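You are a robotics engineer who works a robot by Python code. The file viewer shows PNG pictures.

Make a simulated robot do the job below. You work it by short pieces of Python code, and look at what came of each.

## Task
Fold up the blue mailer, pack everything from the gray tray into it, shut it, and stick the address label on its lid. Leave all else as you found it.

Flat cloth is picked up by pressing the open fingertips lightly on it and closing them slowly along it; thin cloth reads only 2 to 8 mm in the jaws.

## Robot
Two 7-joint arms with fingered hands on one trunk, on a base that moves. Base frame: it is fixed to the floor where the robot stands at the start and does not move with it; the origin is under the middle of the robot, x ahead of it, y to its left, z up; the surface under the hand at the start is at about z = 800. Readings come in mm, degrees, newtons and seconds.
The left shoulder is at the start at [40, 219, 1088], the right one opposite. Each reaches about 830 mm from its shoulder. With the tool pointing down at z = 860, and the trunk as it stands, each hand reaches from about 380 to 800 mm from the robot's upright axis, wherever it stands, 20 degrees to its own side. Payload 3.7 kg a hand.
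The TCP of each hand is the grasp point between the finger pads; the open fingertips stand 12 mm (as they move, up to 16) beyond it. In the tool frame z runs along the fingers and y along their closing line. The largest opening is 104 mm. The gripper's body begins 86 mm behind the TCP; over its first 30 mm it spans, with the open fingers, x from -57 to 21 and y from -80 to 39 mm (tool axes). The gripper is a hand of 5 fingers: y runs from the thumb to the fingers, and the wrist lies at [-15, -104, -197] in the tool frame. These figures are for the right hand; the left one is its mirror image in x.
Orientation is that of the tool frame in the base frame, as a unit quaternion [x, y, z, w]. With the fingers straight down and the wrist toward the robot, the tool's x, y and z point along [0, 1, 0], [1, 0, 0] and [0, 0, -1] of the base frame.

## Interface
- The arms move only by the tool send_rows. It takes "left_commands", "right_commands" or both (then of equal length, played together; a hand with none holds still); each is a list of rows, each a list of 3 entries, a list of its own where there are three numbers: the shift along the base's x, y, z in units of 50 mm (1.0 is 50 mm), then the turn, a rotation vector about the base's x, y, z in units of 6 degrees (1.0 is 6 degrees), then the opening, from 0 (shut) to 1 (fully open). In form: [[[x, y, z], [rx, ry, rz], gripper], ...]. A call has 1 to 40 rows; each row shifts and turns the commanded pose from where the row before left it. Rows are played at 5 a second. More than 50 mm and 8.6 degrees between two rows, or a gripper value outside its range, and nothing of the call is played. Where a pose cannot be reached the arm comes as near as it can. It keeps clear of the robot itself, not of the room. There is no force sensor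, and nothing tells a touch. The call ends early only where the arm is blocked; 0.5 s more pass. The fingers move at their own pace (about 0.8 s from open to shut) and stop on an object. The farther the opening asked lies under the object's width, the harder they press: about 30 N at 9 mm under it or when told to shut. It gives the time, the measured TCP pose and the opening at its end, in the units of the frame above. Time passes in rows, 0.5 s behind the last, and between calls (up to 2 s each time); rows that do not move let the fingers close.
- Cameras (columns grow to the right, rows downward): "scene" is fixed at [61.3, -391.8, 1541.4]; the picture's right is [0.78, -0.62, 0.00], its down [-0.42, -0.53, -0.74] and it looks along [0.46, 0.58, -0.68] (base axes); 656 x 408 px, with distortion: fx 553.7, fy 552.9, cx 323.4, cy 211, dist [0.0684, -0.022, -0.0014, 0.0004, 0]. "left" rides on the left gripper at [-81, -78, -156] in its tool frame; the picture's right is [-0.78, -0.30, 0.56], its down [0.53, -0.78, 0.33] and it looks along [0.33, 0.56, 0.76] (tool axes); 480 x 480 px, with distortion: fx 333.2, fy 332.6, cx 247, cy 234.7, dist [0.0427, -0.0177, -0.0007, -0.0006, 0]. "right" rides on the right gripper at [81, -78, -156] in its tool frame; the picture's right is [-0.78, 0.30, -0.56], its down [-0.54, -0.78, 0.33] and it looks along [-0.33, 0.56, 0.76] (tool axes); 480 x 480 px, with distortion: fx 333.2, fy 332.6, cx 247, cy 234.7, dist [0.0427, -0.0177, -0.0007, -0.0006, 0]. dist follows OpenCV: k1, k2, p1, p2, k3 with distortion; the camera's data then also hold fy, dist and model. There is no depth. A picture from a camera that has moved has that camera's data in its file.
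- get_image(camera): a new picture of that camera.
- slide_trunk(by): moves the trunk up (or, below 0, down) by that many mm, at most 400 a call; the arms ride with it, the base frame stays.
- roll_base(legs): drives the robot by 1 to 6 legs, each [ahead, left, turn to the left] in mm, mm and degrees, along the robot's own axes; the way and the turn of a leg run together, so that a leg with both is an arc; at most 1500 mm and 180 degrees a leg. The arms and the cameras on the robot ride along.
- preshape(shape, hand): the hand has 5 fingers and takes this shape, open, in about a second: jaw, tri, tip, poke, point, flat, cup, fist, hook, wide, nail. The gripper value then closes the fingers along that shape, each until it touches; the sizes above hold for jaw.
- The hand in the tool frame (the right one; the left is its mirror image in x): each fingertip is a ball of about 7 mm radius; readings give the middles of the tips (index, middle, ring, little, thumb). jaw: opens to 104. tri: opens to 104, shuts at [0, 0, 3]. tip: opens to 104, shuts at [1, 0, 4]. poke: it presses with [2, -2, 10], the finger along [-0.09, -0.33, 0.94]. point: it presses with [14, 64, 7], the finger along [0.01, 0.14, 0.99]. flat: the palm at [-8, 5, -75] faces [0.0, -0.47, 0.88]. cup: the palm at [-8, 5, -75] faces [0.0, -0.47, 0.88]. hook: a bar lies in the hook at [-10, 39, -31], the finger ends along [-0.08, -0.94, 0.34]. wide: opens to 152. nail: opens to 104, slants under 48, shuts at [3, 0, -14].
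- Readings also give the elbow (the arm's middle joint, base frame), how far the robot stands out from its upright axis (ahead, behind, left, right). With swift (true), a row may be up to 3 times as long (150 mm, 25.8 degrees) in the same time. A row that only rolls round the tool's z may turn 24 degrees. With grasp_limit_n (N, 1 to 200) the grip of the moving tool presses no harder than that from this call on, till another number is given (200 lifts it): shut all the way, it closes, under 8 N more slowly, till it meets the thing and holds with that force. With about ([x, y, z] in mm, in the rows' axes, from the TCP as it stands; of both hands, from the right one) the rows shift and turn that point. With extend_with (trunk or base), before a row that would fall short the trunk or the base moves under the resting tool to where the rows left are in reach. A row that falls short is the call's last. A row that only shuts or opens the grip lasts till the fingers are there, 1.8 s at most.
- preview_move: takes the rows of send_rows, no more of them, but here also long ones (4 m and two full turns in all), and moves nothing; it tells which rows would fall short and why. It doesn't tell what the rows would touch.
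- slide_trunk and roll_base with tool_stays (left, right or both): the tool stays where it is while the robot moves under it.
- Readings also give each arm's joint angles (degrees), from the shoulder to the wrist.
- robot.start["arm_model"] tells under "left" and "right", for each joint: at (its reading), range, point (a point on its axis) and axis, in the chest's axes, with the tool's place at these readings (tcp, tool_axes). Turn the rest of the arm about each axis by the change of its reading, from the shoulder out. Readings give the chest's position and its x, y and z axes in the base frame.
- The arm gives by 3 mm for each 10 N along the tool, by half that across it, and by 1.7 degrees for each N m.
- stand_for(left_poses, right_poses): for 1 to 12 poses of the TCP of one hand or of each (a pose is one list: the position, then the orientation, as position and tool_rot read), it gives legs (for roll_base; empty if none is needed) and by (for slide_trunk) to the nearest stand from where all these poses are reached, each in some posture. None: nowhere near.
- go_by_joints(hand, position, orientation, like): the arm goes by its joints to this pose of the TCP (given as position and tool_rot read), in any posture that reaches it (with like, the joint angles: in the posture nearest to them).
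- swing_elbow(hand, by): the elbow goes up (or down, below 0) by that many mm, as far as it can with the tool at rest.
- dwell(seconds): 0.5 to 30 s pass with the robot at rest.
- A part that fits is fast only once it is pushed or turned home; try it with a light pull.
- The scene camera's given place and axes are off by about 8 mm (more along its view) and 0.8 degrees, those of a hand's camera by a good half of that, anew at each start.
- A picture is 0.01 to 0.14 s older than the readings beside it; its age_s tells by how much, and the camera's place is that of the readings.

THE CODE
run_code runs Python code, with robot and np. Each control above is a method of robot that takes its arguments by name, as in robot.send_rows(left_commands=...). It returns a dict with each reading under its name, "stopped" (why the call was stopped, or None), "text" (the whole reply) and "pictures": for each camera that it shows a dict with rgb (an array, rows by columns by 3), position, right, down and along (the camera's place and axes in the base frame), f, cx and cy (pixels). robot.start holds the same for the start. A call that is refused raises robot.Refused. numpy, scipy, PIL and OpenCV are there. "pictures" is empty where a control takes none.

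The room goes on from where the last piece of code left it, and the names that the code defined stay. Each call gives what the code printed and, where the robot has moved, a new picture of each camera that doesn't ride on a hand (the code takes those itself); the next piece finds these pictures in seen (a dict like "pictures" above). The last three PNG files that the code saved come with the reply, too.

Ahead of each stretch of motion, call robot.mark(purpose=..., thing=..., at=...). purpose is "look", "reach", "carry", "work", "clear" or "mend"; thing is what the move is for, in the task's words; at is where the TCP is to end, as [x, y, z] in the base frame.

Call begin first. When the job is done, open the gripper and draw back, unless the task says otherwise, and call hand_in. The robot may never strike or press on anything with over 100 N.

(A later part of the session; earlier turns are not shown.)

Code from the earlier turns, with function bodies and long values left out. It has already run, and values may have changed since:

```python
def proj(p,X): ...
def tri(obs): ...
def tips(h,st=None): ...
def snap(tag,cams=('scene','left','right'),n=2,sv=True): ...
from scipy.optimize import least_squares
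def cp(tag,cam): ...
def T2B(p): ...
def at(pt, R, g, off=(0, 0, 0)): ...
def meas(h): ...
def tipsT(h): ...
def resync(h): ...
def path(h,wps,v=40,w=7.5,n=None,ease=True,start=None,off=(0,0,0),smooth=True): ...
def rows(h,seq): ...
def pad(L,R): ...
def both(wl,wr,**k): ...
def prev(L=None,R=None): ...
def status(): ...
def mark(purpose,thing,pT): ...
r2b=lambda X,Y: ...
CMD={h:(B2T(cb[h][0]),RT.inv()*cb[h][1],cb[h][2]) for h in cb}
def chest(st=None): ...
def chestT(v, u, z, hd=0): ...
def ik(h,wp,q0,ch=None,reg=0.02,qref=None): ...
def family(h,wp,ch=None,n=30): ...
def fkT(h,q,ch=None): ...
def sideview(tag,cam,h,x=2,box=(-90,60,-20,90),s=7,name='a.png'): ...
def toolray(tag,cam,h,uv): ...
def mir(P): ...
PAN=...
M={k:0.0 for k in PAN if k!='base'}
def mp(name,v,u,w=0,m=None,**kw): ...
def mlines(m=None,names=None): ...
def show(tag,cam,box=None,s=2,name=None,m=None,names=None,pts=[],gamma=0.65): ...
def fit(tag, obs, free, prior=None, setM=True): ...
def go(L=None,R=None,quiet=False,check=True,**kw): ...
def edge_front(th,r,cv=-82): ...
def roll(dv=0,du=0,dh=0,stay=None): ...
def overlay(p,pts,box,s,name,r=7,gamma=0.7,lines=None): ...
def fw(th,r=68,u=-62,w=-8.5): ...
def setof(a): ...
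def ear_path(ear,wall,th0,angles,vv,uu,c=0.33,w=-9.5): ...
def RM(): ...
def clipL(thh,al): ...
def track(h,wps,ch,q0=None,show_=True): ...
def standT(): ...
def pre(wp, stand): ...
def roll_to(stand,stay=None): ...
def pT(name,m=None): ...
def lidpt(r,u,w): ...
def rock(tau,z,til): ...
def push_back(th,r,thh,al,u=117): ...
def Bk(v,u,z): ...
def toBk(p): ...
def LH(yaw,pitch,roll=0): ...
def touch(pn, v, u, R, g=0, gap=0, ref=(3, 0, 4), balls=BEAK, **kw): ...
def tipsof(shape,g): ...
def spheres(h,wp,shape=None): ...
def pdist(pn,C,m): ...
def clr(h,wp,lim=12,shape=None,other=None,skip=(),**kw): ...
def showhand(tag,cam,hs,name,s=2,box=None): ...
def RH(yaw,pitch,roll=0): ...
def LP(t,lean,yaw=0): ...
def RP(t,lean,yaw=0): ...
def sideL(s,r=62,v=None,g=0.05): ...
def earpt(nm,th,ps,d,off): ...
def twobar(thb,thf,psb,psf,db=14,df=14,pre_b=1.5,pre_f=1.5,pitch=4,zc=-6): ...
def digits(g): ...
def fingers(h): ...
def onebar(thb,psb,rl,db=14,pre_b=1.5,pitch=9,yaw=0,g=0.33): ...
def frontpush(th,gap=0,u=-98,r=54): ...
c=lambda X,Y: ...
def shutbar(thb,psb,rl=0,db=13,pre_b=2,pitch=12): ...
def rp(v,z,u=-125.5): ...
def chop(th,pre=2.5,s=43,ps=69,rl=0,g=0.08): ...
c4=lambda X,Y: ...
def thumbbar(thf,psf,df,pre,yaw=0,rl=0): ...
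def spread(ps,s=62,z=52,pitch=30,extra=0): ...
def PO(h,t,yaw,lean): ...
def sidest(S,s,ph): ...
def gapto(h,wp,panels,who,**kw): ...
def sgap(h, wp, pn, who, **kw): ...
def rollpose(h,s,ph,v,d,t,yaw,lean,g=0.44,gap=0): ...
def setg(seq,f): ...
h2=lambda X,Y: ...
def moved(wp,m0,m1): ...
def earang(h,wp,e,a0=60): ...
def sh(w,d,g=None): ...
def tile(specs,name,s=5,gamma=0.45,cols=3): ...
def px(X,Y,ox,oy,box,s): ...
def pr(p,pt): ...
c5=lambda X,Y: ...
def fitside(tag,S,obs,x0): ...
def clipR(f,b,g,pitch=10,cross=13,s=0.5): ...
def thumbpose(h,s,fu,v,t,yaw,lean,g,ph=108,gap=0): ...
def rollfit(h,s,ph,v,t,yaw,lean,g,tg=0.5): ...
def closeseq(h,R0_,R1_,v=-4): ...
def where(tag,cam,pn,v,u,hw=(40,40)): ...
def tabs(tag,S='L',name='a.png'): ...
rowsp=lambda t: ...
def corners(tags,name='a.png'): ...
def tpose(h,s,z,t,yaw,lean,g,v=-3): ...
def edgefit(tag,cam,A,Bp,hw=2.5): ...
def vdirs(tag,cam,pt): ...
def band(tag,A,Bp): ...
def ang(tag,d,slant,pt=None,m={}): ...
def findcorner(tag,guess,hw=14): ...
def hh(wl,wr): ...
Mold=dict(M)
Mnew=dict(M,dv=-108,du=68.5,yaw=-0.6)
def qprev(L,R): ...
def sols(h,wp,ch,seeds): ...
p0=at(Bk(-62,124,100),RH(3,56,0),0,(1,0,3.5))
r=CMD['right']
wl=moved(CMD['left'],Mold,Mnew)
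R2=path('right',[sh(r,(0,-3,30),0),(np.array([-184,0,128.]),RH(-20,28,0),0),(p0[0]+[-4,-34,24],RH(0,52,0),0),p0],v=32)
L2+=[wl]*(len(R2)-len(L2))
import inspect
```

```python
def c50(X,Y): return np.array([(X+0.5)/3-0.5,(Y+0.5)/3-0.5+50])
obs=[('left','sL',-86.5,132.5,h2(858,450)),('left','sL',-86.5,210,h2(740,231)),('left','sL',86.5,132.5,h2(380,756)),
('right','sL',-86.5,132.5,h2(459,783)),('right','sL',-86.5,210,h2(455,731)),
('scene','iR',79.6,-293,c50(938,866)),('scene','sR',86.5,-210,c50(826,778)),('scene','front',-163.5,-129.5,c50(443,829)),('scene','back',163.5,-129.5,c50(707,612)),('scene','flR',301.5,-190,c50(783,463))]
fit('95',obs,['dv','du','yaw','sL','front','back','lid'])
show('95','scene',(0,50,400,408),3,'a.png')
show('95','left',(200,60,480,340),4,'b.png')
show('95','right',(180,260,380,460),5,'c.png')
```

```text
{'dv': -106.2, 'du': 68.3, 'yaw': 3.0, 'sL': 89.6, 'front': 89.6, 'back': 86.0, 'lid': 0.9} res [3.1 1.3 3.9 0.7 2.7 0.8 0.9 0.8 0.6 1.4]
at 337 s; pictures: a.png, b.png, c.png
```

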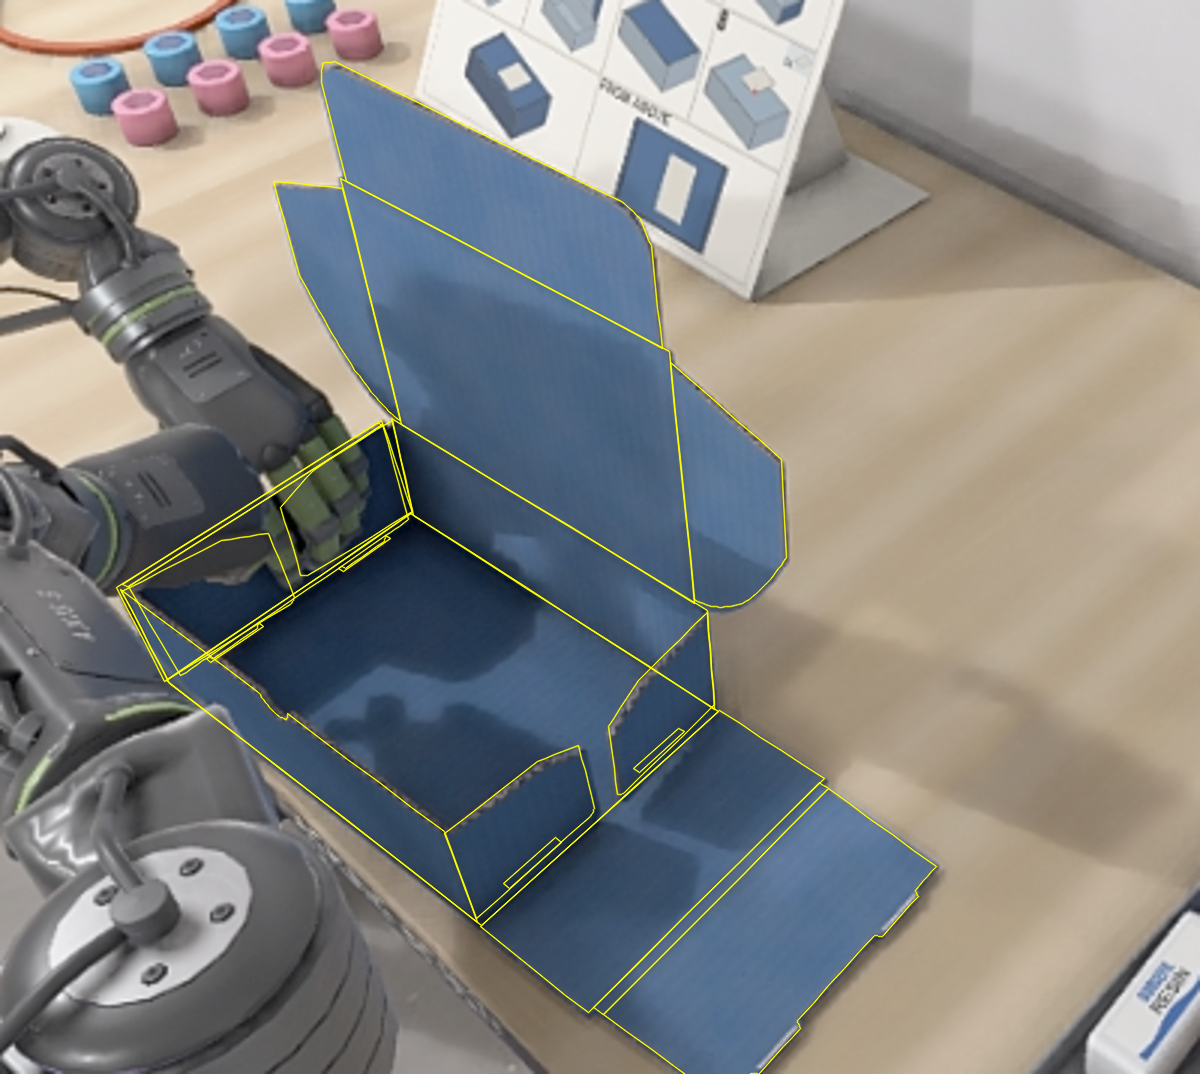

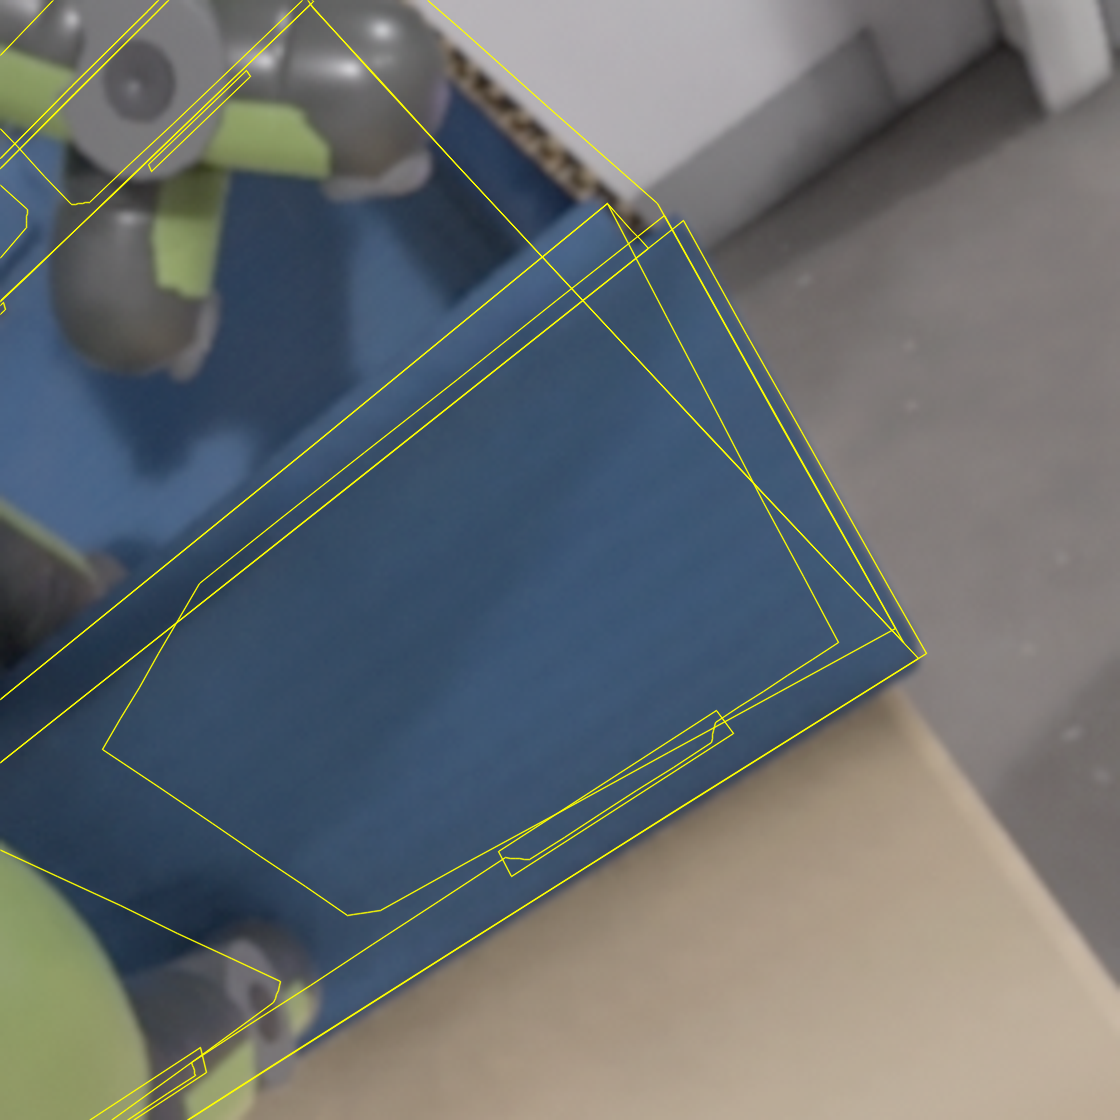

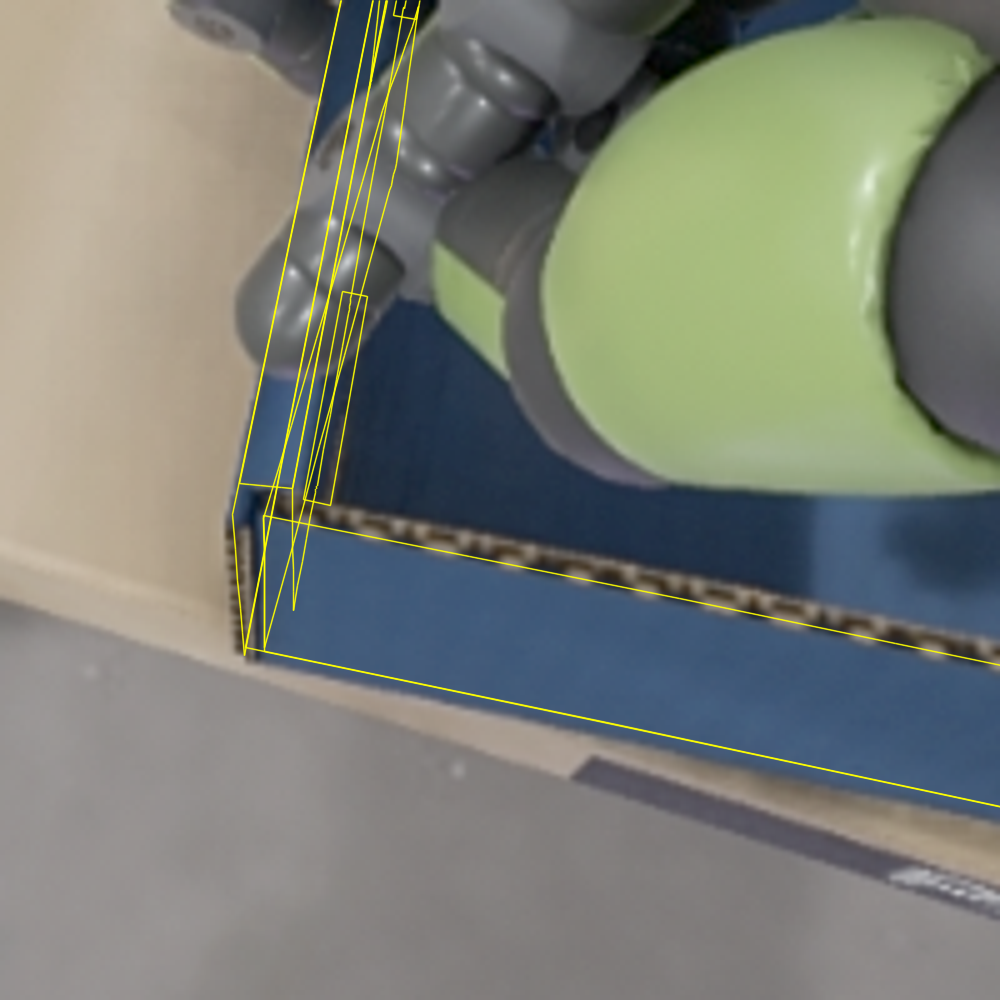

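```python
print(np.round(CMD['right'][1].as_matrix(),2))
print('left hand in blank',np.round(toBk(meas('left')[0]),1), np.round([toBk(p) for p in tipsT('left')],1))
print('right tips in blank',np.round([toBk(p) for p in tipsT('right')],1))
print(np.round(tipsof('tip',0.1),1))
print('spine inner edge',np.round(toBk(mp('tL',-60,216.5,-1)),1),np.round(toBk(mp('tL',-60,210,-1)),1),np.round(toBk(mp('iL',-45,296.5,0)),1))
for yaw in (0,3,6):
  for pit in (56,):
    R=RH(yaw,pit,0); g=0.1; t=tipsof('tip',g); ref=(t[0]+t[4])/2
    w=at(Bk(-62,126.5,93),R,g,ref)
    print(yaw,pit,np.round(w[0],1),np.round([toBk(w[0]+R.apply(t[i])) for i in(0,4)],1).tolist(),hh(CMD['left'],w),qprev(None,path('right',[w])))
    print(clr('right',w,12))
```

```text
[[ 0.05  1.    0.04]
 [ 0.83 -0.06  0.56]
 [ 0.56 -0.   -0.83]]
left hand in blank [  4.  129.7  31.9] [[ -3.2 117.7  30.8]
 [ 15.6 116.3  32.1]
 [ 30.7 116.6  35. ]
 [ 45.2 116.3  48.1]
 [  3.2 135.8  30. ]]
right tips in blank [[-71.  127.4 107.5]
 [-58.7  85.1 140.8]
 [-65.5  67.1 141.4]
 [-67.6  55.2 137.8]
 [-44.2 114.9 102.6]]
[[  0.8  12.2   4. ]
 [ -8.   -3.  -61. ]
 [-25.   -4.  -66. ]
 [-37.   -5.  -70. ]
 [  0.  -13.2   2.9]]
spine inner edge [-60.  127.1  81.4] [-60.  133.3  79.5] [-45.  126.3   0.4]
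0 56 [-174.1  189.2   95.6] [[-49.3, 127.1, 92.8], [-74.7, 125.9, 93.2]] (13, 'idx0', 'idx4') ok
front:th6 11, eFL:th6 9, sL:idx6 8, tL:idx6 4, iL:idx6 5, HAND:idx4-idx0 14
3 56 [-174.2  189.2   95.6] [[-49.3, 126.5, 92.8], [-74.7, 126.5, 93.2]] (14, 'idx0', 'idx4') ok
front:th6 11, eFL:th6 9, sL:idx6 8, tL:idx6 4, iL:idx6 5, HAND:idx4-idx0 14
6 56 [-174.3  189.2   95.6] [[-49.3, 125.8, 92.8], [-74.7, 127.2, 93.2]] (15, 'idx0', 'idx4') ok
front:th6 11, eFL:th6 9, sL:th6 9, tL:idx6 4, iL:idx6 5, HAND:idx4-idx0 15
at 337 s; pictures: scene
```

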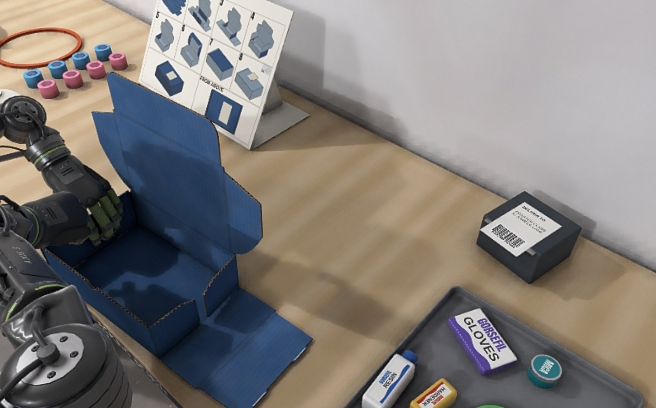

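```python
R=RH(3,56,0); g=0.12; t=tipsof('tip',g); refS=(t[0]+t[4])/2
wS=at(Bk(-60,127,93),R,g,refS)
mark('reach','left side wall spine of the mailer',wS[0])
seq=path('right',[sh(CMD['right'],(-2,0,1),0.16),(wS[0],wS[1],0.16)],v=10,n=5)
go(None,seq)
snap('96',sv=False)
print('right tips in blank',np.round([toBk(p) for p in tipsT('right')[[0,4]]],1))
show('96','left',(200,60,480,340),4,'b.png',pts=list(tips('right')[[0,4]]),names=['tL'])
show('96','right',(180,240,380,440),5,'c.png',pts=list(tips('right')[[0,4]]),names=['tL'])
```

```text
t 338.4 stopped None base [-353.3, 118.7, 11.7] chest z 1087.4
left T [-108.6  198.2   32. ] dev [0.9 1.2 1. ] rot [ 0.  -0.1 -0.1] w 11.3 q [92, 35, -112, 56, -26, 65, 88]
    idx [-116.7  186.    30.9] mid [-97.1 185.6  33.1] thumb [-107.5  203.1   30.4] tool [-8.1, 11.9, 3.3] [1.0, -5.1, 0.7]
right T [-171.8  187.9   97.9] dev [ 0.4 -1.9  2.3] rot [-0.2  0.1  0.1] w 18.5 q [89, 8, -95, 92, 47, -55, 111]
    idx [-156.8  191.3   95.3] mid [-174.7  154.3  131.4] thumb [-188.2  190.3   95.4] tool [1.4, 15.1, 4.0] [0.6, -16.3, 3.5]
right tips in blank [[-44.1 125.4  95.3]
 [-75.5 126.1  95.4]]
at 338 s; pictures: scene, b.png, c.png
```

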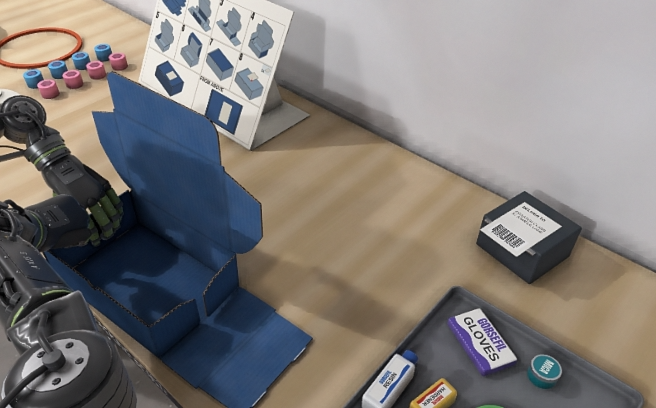

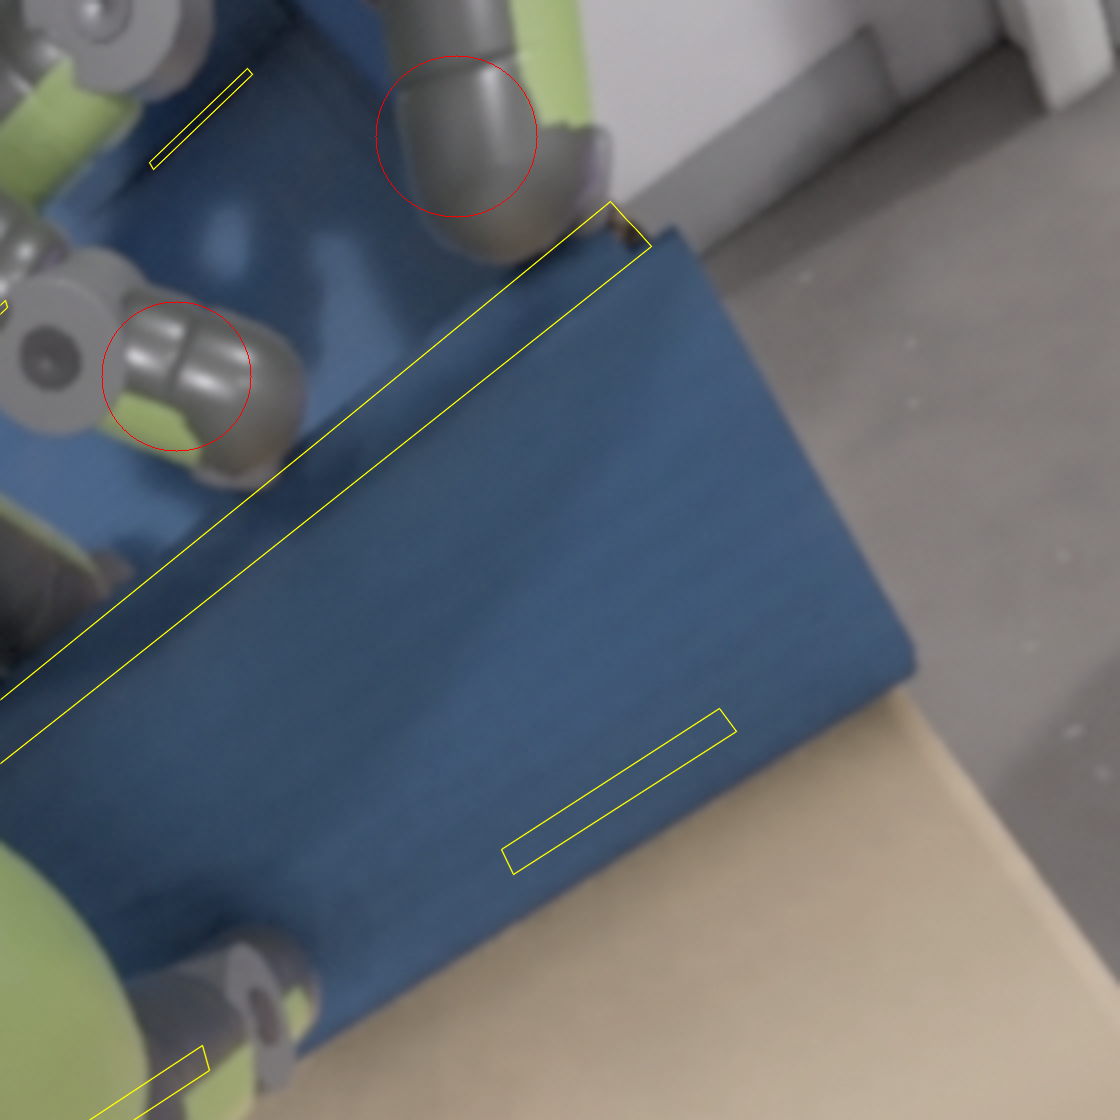

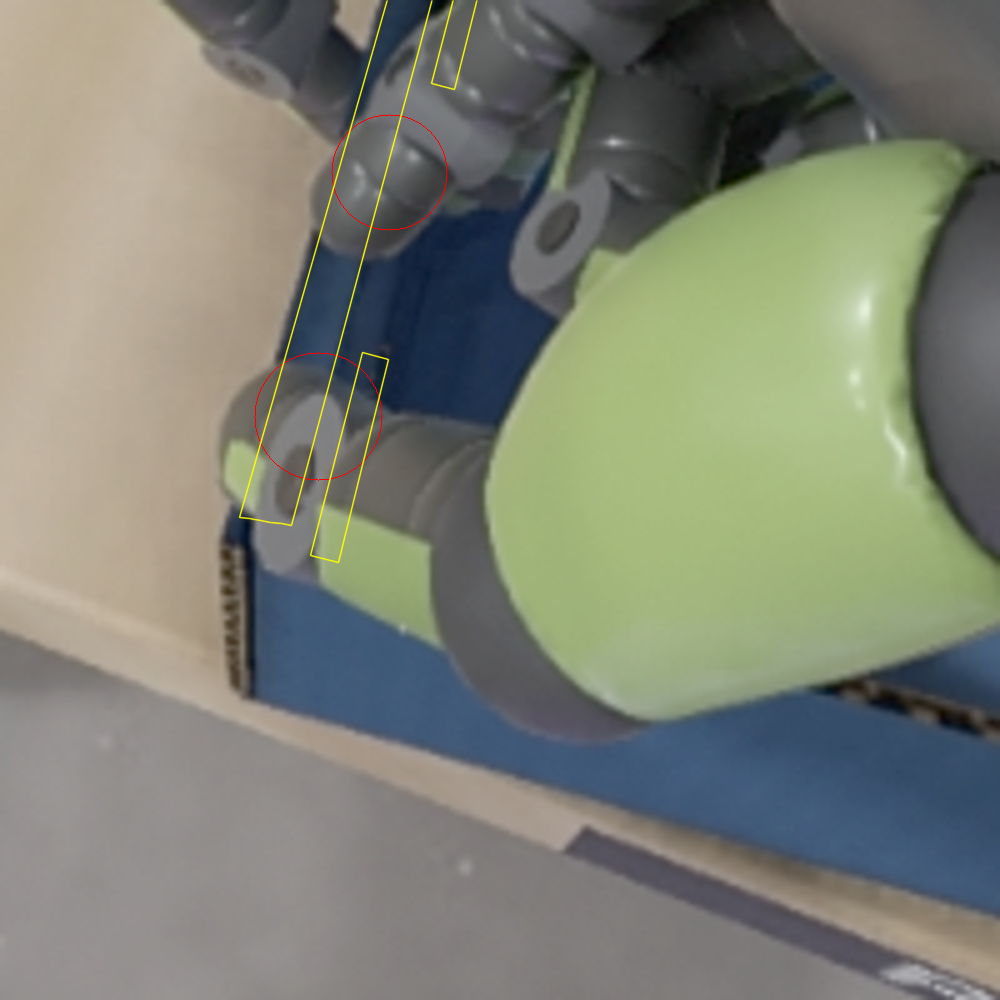

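```python
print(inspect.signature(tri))
def px(box,s,X,Y): return np.array([(X+0.5)/s-0.5+box[0],(Y+0.5)/s-0.5+box[1]])
pl,pr=cp('96','left'),cp('96','right')
def triT(ps,uvs):
    def res(x): return np.concatenate([proj(p,T2B(x))[0]-uv for p,uv in zip(ps,uvs)])
    s=least_squares(res,np.array([-100,100,50.])); return s.x,np.round(s.fun,1)
for n,a,b in [('thumb',(505,185),(283,430)),('idx',(232,410),(367,203)),('sLcorner',(675,228),(232,535)),('sLbot',(917,665),(240,697))]:
    x,r=triT([pl,pr],[px((200,60),4,*a),px((180,240),5,*b)]); print(n,np.round(toBk(x),1),r)
tile([('96','left',(280,70,400,190)),('96','right',(200,260,320,380))],'a.png',7,gamma=0.5,cols=2)
```

```text
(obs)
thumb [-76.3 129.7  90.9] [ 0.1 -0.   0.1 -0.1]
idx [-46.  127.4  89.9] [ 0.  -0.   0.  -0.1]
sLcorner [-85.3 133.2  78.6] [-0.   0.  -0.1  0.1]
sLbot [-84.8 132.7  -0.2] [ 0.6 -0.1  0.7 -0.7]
at 338 s; pictures: a.png
```

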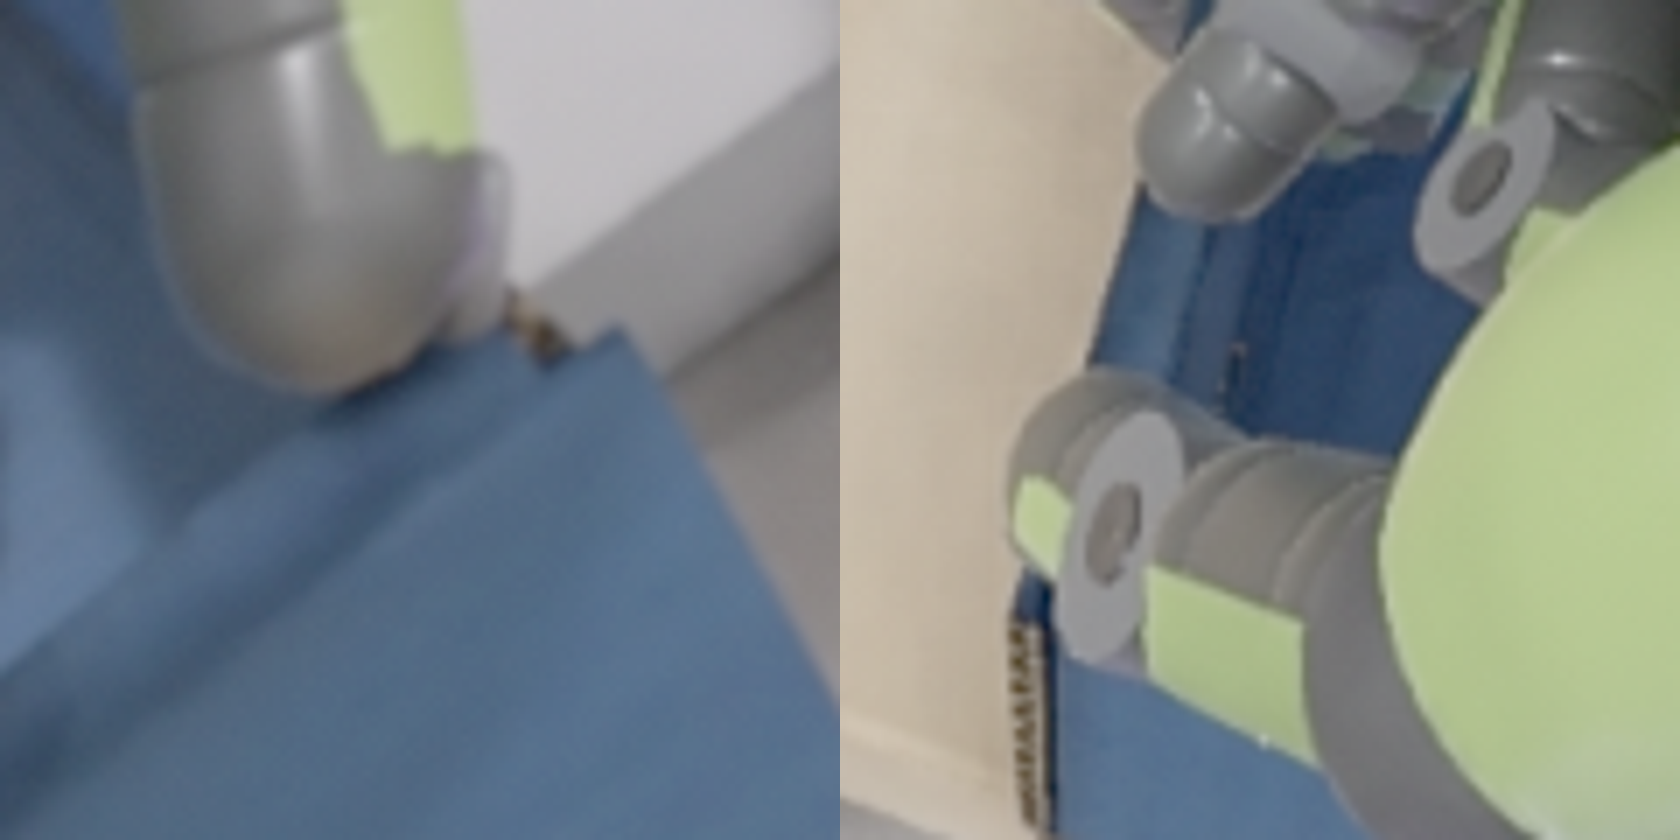

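```python
wS=CMD['right']; wL0=CMD['left']
def pressS(d,base=None):
    b=base or wS
    return sh(b,RM().apply([0,0.27*max(0,d-2)-0.5,-d]))
mark('work','left side wall tabs of the mailer',pressS(15)[0])
Rr=path('right',[pressS(6)],n=2,ease=False)+[pressS(6)]*3
wL1=sh(wL0,RM().apply([0,-3.5,0]),0.16)
Ll=[wL0,wL0]+[sh(wL0,RM().apply([0,-2,0]),0.16),wL1,wL1]
go(Ll,Rr)
snap('97',sv=False)
print(np.round([toBk(p) for p in tipsT('left')],1))
tile([('96','left',(280,70,400,190)),('96','right',(200,260,320,380)),('97','left',(280,70,400,190)),('97','right',(200,260,320,380))],'a.png',6,gamma=0.5,cols=2)
show('97','scene',(20,150,180,310),6,'b.png',names=[],gamma=0.45)
```

```text
t 339.9 stopped None base [-353.3, 118.8, 11.7] chest z 1088.2
left T [-109.   195.2   32.1] dev [0.3 1.6 1.1] rot [ 0. -0. -0.] w 18.5 q [92, 35, -112, 56, -26, 64, 89]
    idx [-118.3  179.6   30.9] mid [-98.2 179.8  32.5] thumb [-109.   205.1   28.9] tool [-9.3, 15.1, 4.0] [-0.1, -10.4, 1.2]
right T [-171.5  188.8   95.7] dev [ 0.7 -1.5  6.1] rot [ 0.4 -0.2 -0.1] w 16.8 q [89, 8, -96, 92, 46, -55, 112]
    idx [-157.   191.2   92.5] mid [-175.8  154.4  128.6] thumb [-187.8  191.3   93.1] tool [0.2, 14.5, 4.0] [0.6, -16.3, 3.5]
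[[ -6.3 111.8  30.9]
 [ 13.8 110.9  32.5]
 [ 31.1 110.5  35.8]
 [ 44.6 111.1  47.6]
 [  4.3 136.8  28.9]]
at 340 s; pictures: scene, a.png, b.png
```

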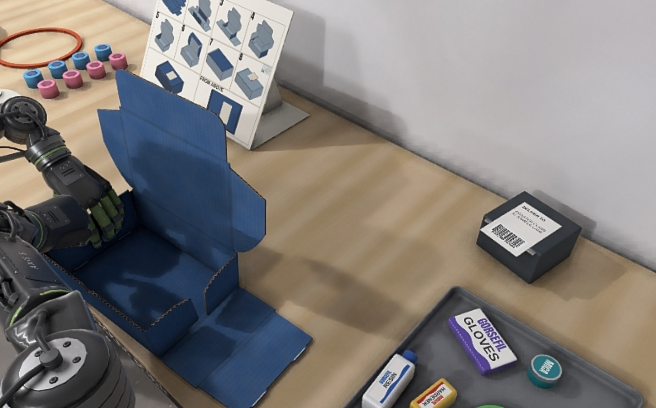

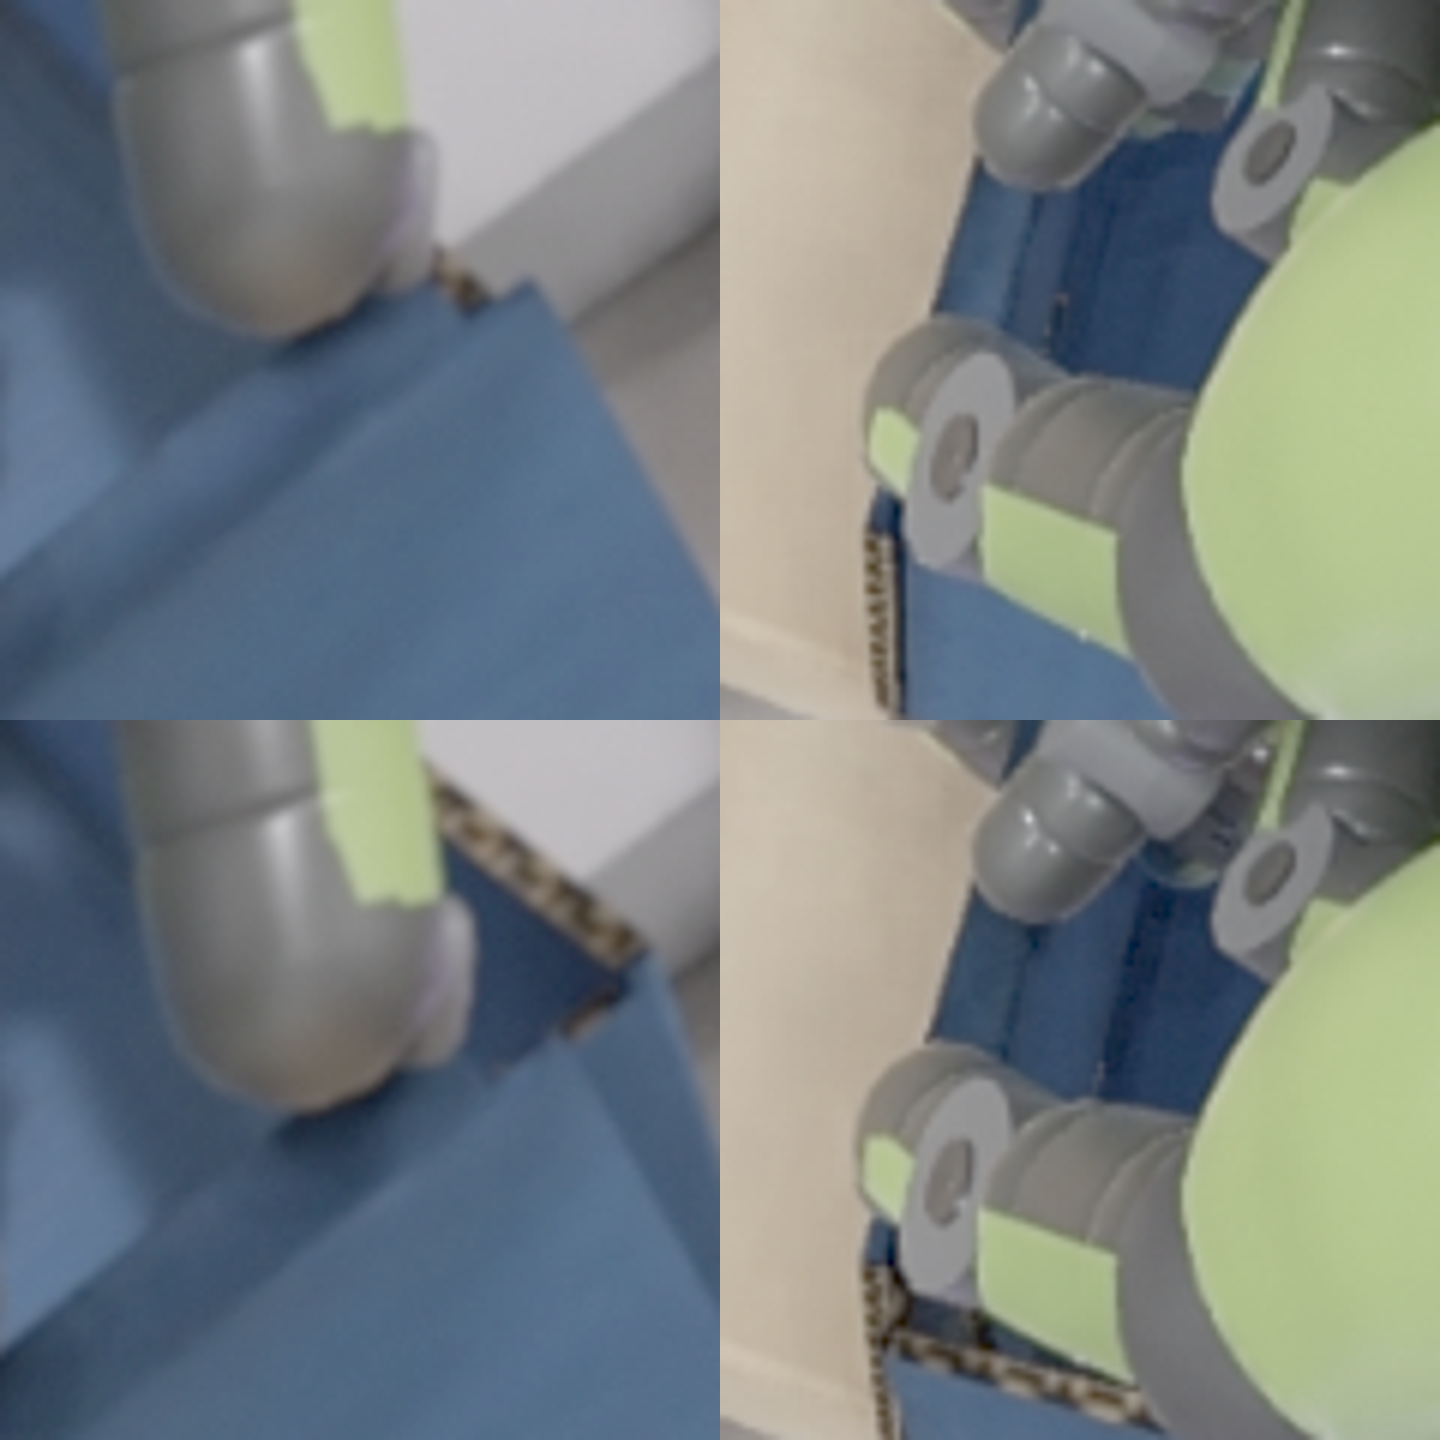

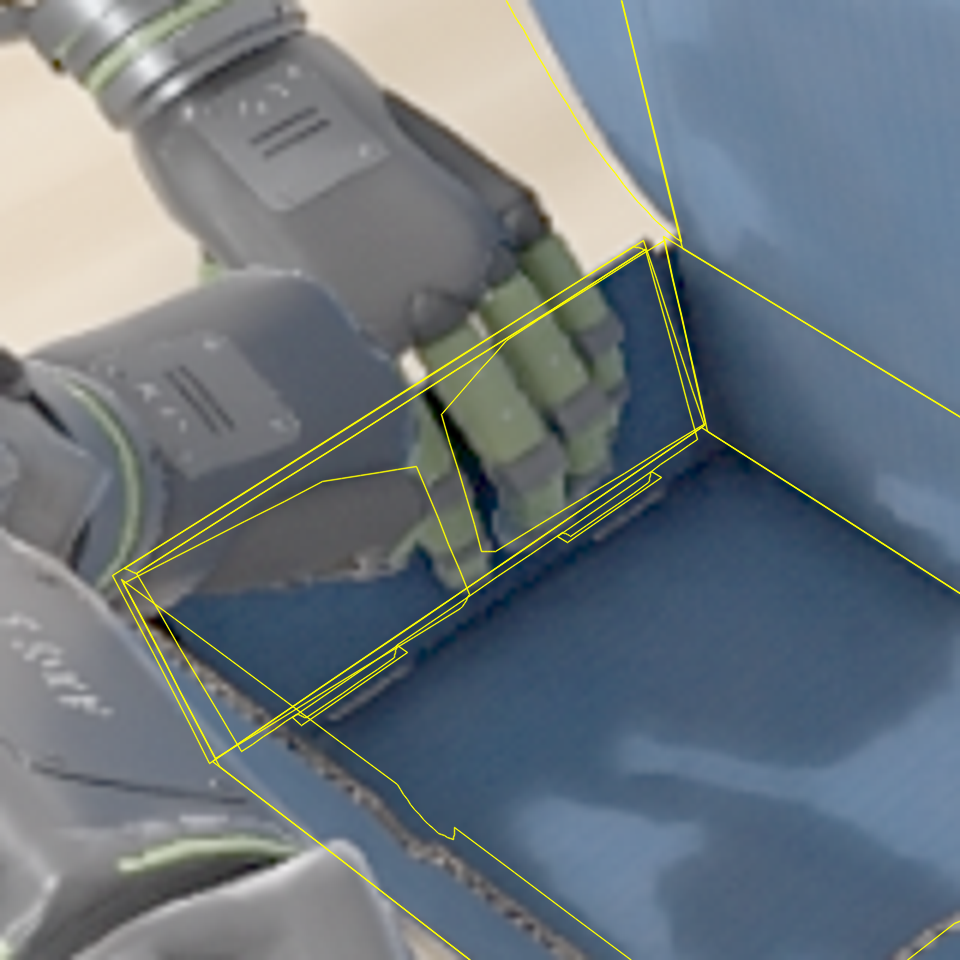

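```python
show('97','scene',(0,50,400,408),3,'a.png')
show('97','left',(200,60,480,340),4,'b.png',names=['tL','sL','front'])
show('97','right',(180,240,380,440),5,'c.png',names=['tL','iL','front'])
```

```text
at 340 s; pictures: a.png, b.png, c.png
```

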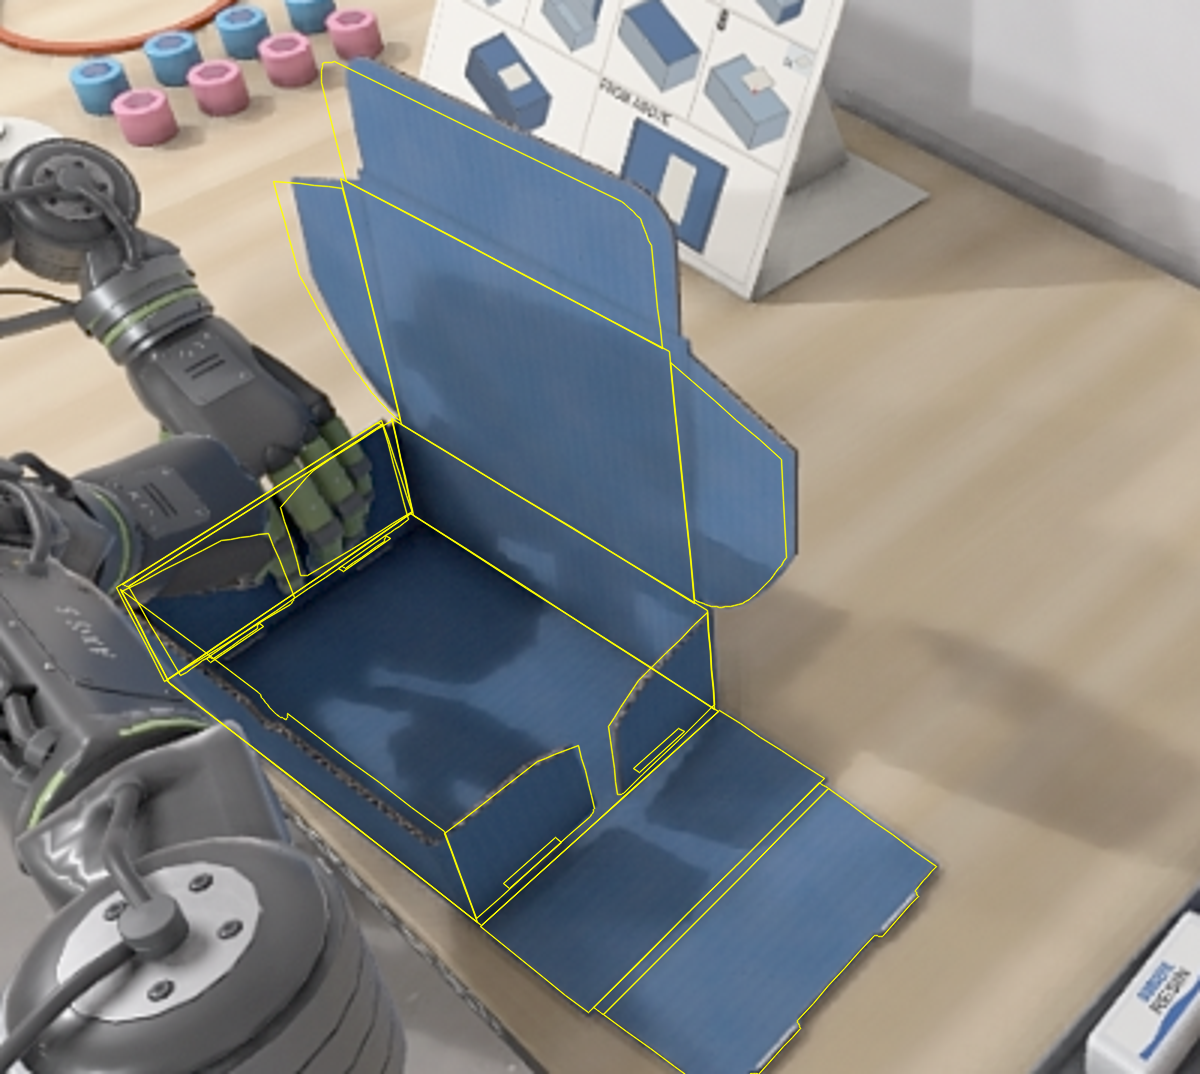

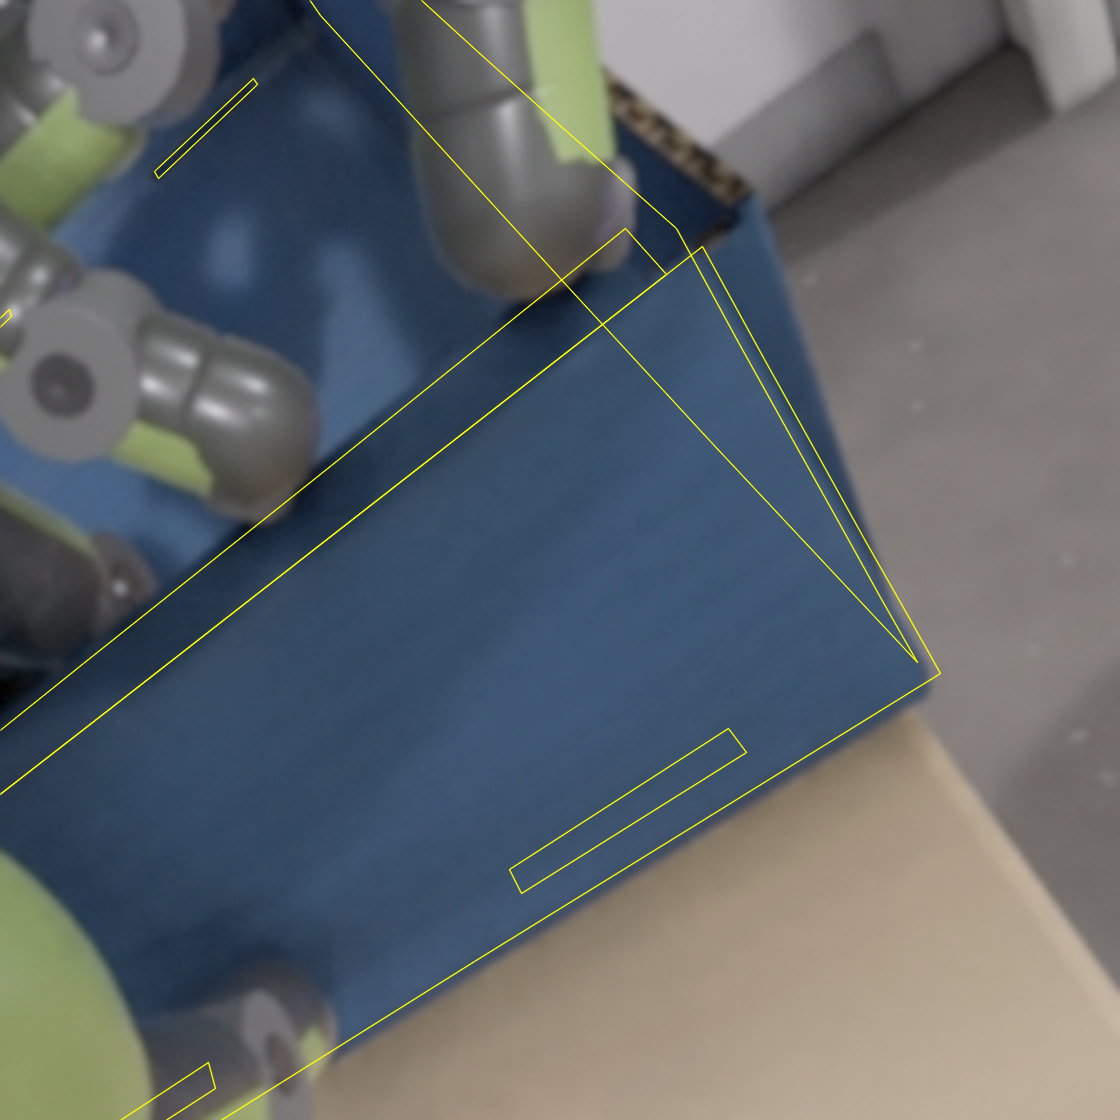

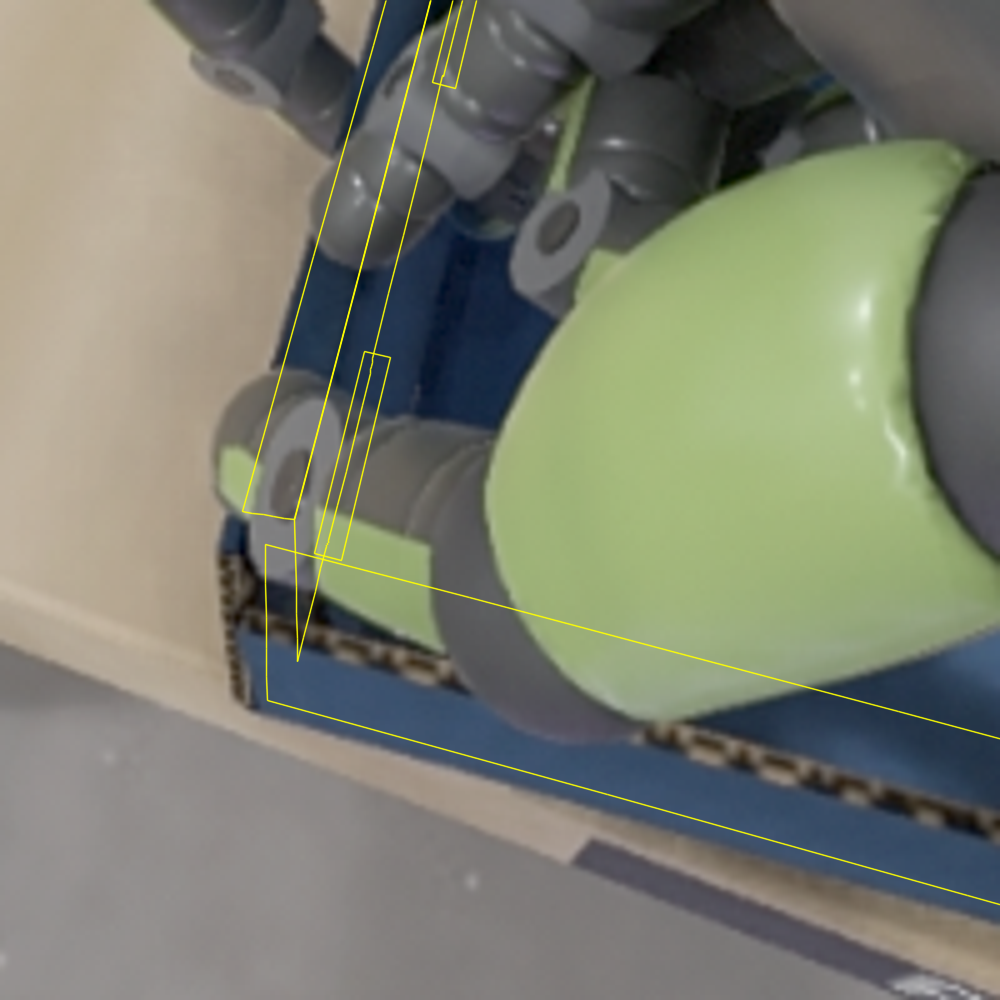

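```python
go(None,path('right',[pressS(15)],n=3,ease=False))
snap('98',sv=False)
tile([('97','left',(280,70,400,190)),('97','right',(200,260,320,380)),('98','left',(280,70,400,190)),('98','right',(200,260,320,380))],'a.png',6,gamma=0.5,cols=2)
tile([('97','scene',(40,190,170,300)),('98','scene',(40,190,170,300))],'b.png',6,gamma=0.4,cols=2)
```

```text
t 341.0 stopped None base [-353.3, 118.7, 11.7] chest z 1088.3
left T [-109.   195.2   32.2] dev [0.3 1.6 1.2] rot [ 0.1 -0.2 -0. ] w 15.1 q [91, 35, -112, 55, -26, 65, 88]
    idx [-114.2  181.2   31.3] mid [-98.  180.4  32.4] thumb [-108.6  206.1   27.6] tool [-5.2, 13.6, 3.4] [0.3, -11.6, 2.5]
right T [-172.7  189.6   93.9] dev [-0.3 -3.2 13.3] rot [ 0.7 -0.2  0.1] w 17.7 q [89, 8, -96, 92, 46, -54, 112]
    idx [-157.7  191.9   90.3] mid [-175.3  155.9  127.9] thumb [-189.   192.1   91.3] tool [-0.2, 15.0, 4.3] [0.6, -16.3, 3.5]
at 341 s; pictures: scene, a.png, b.png
```

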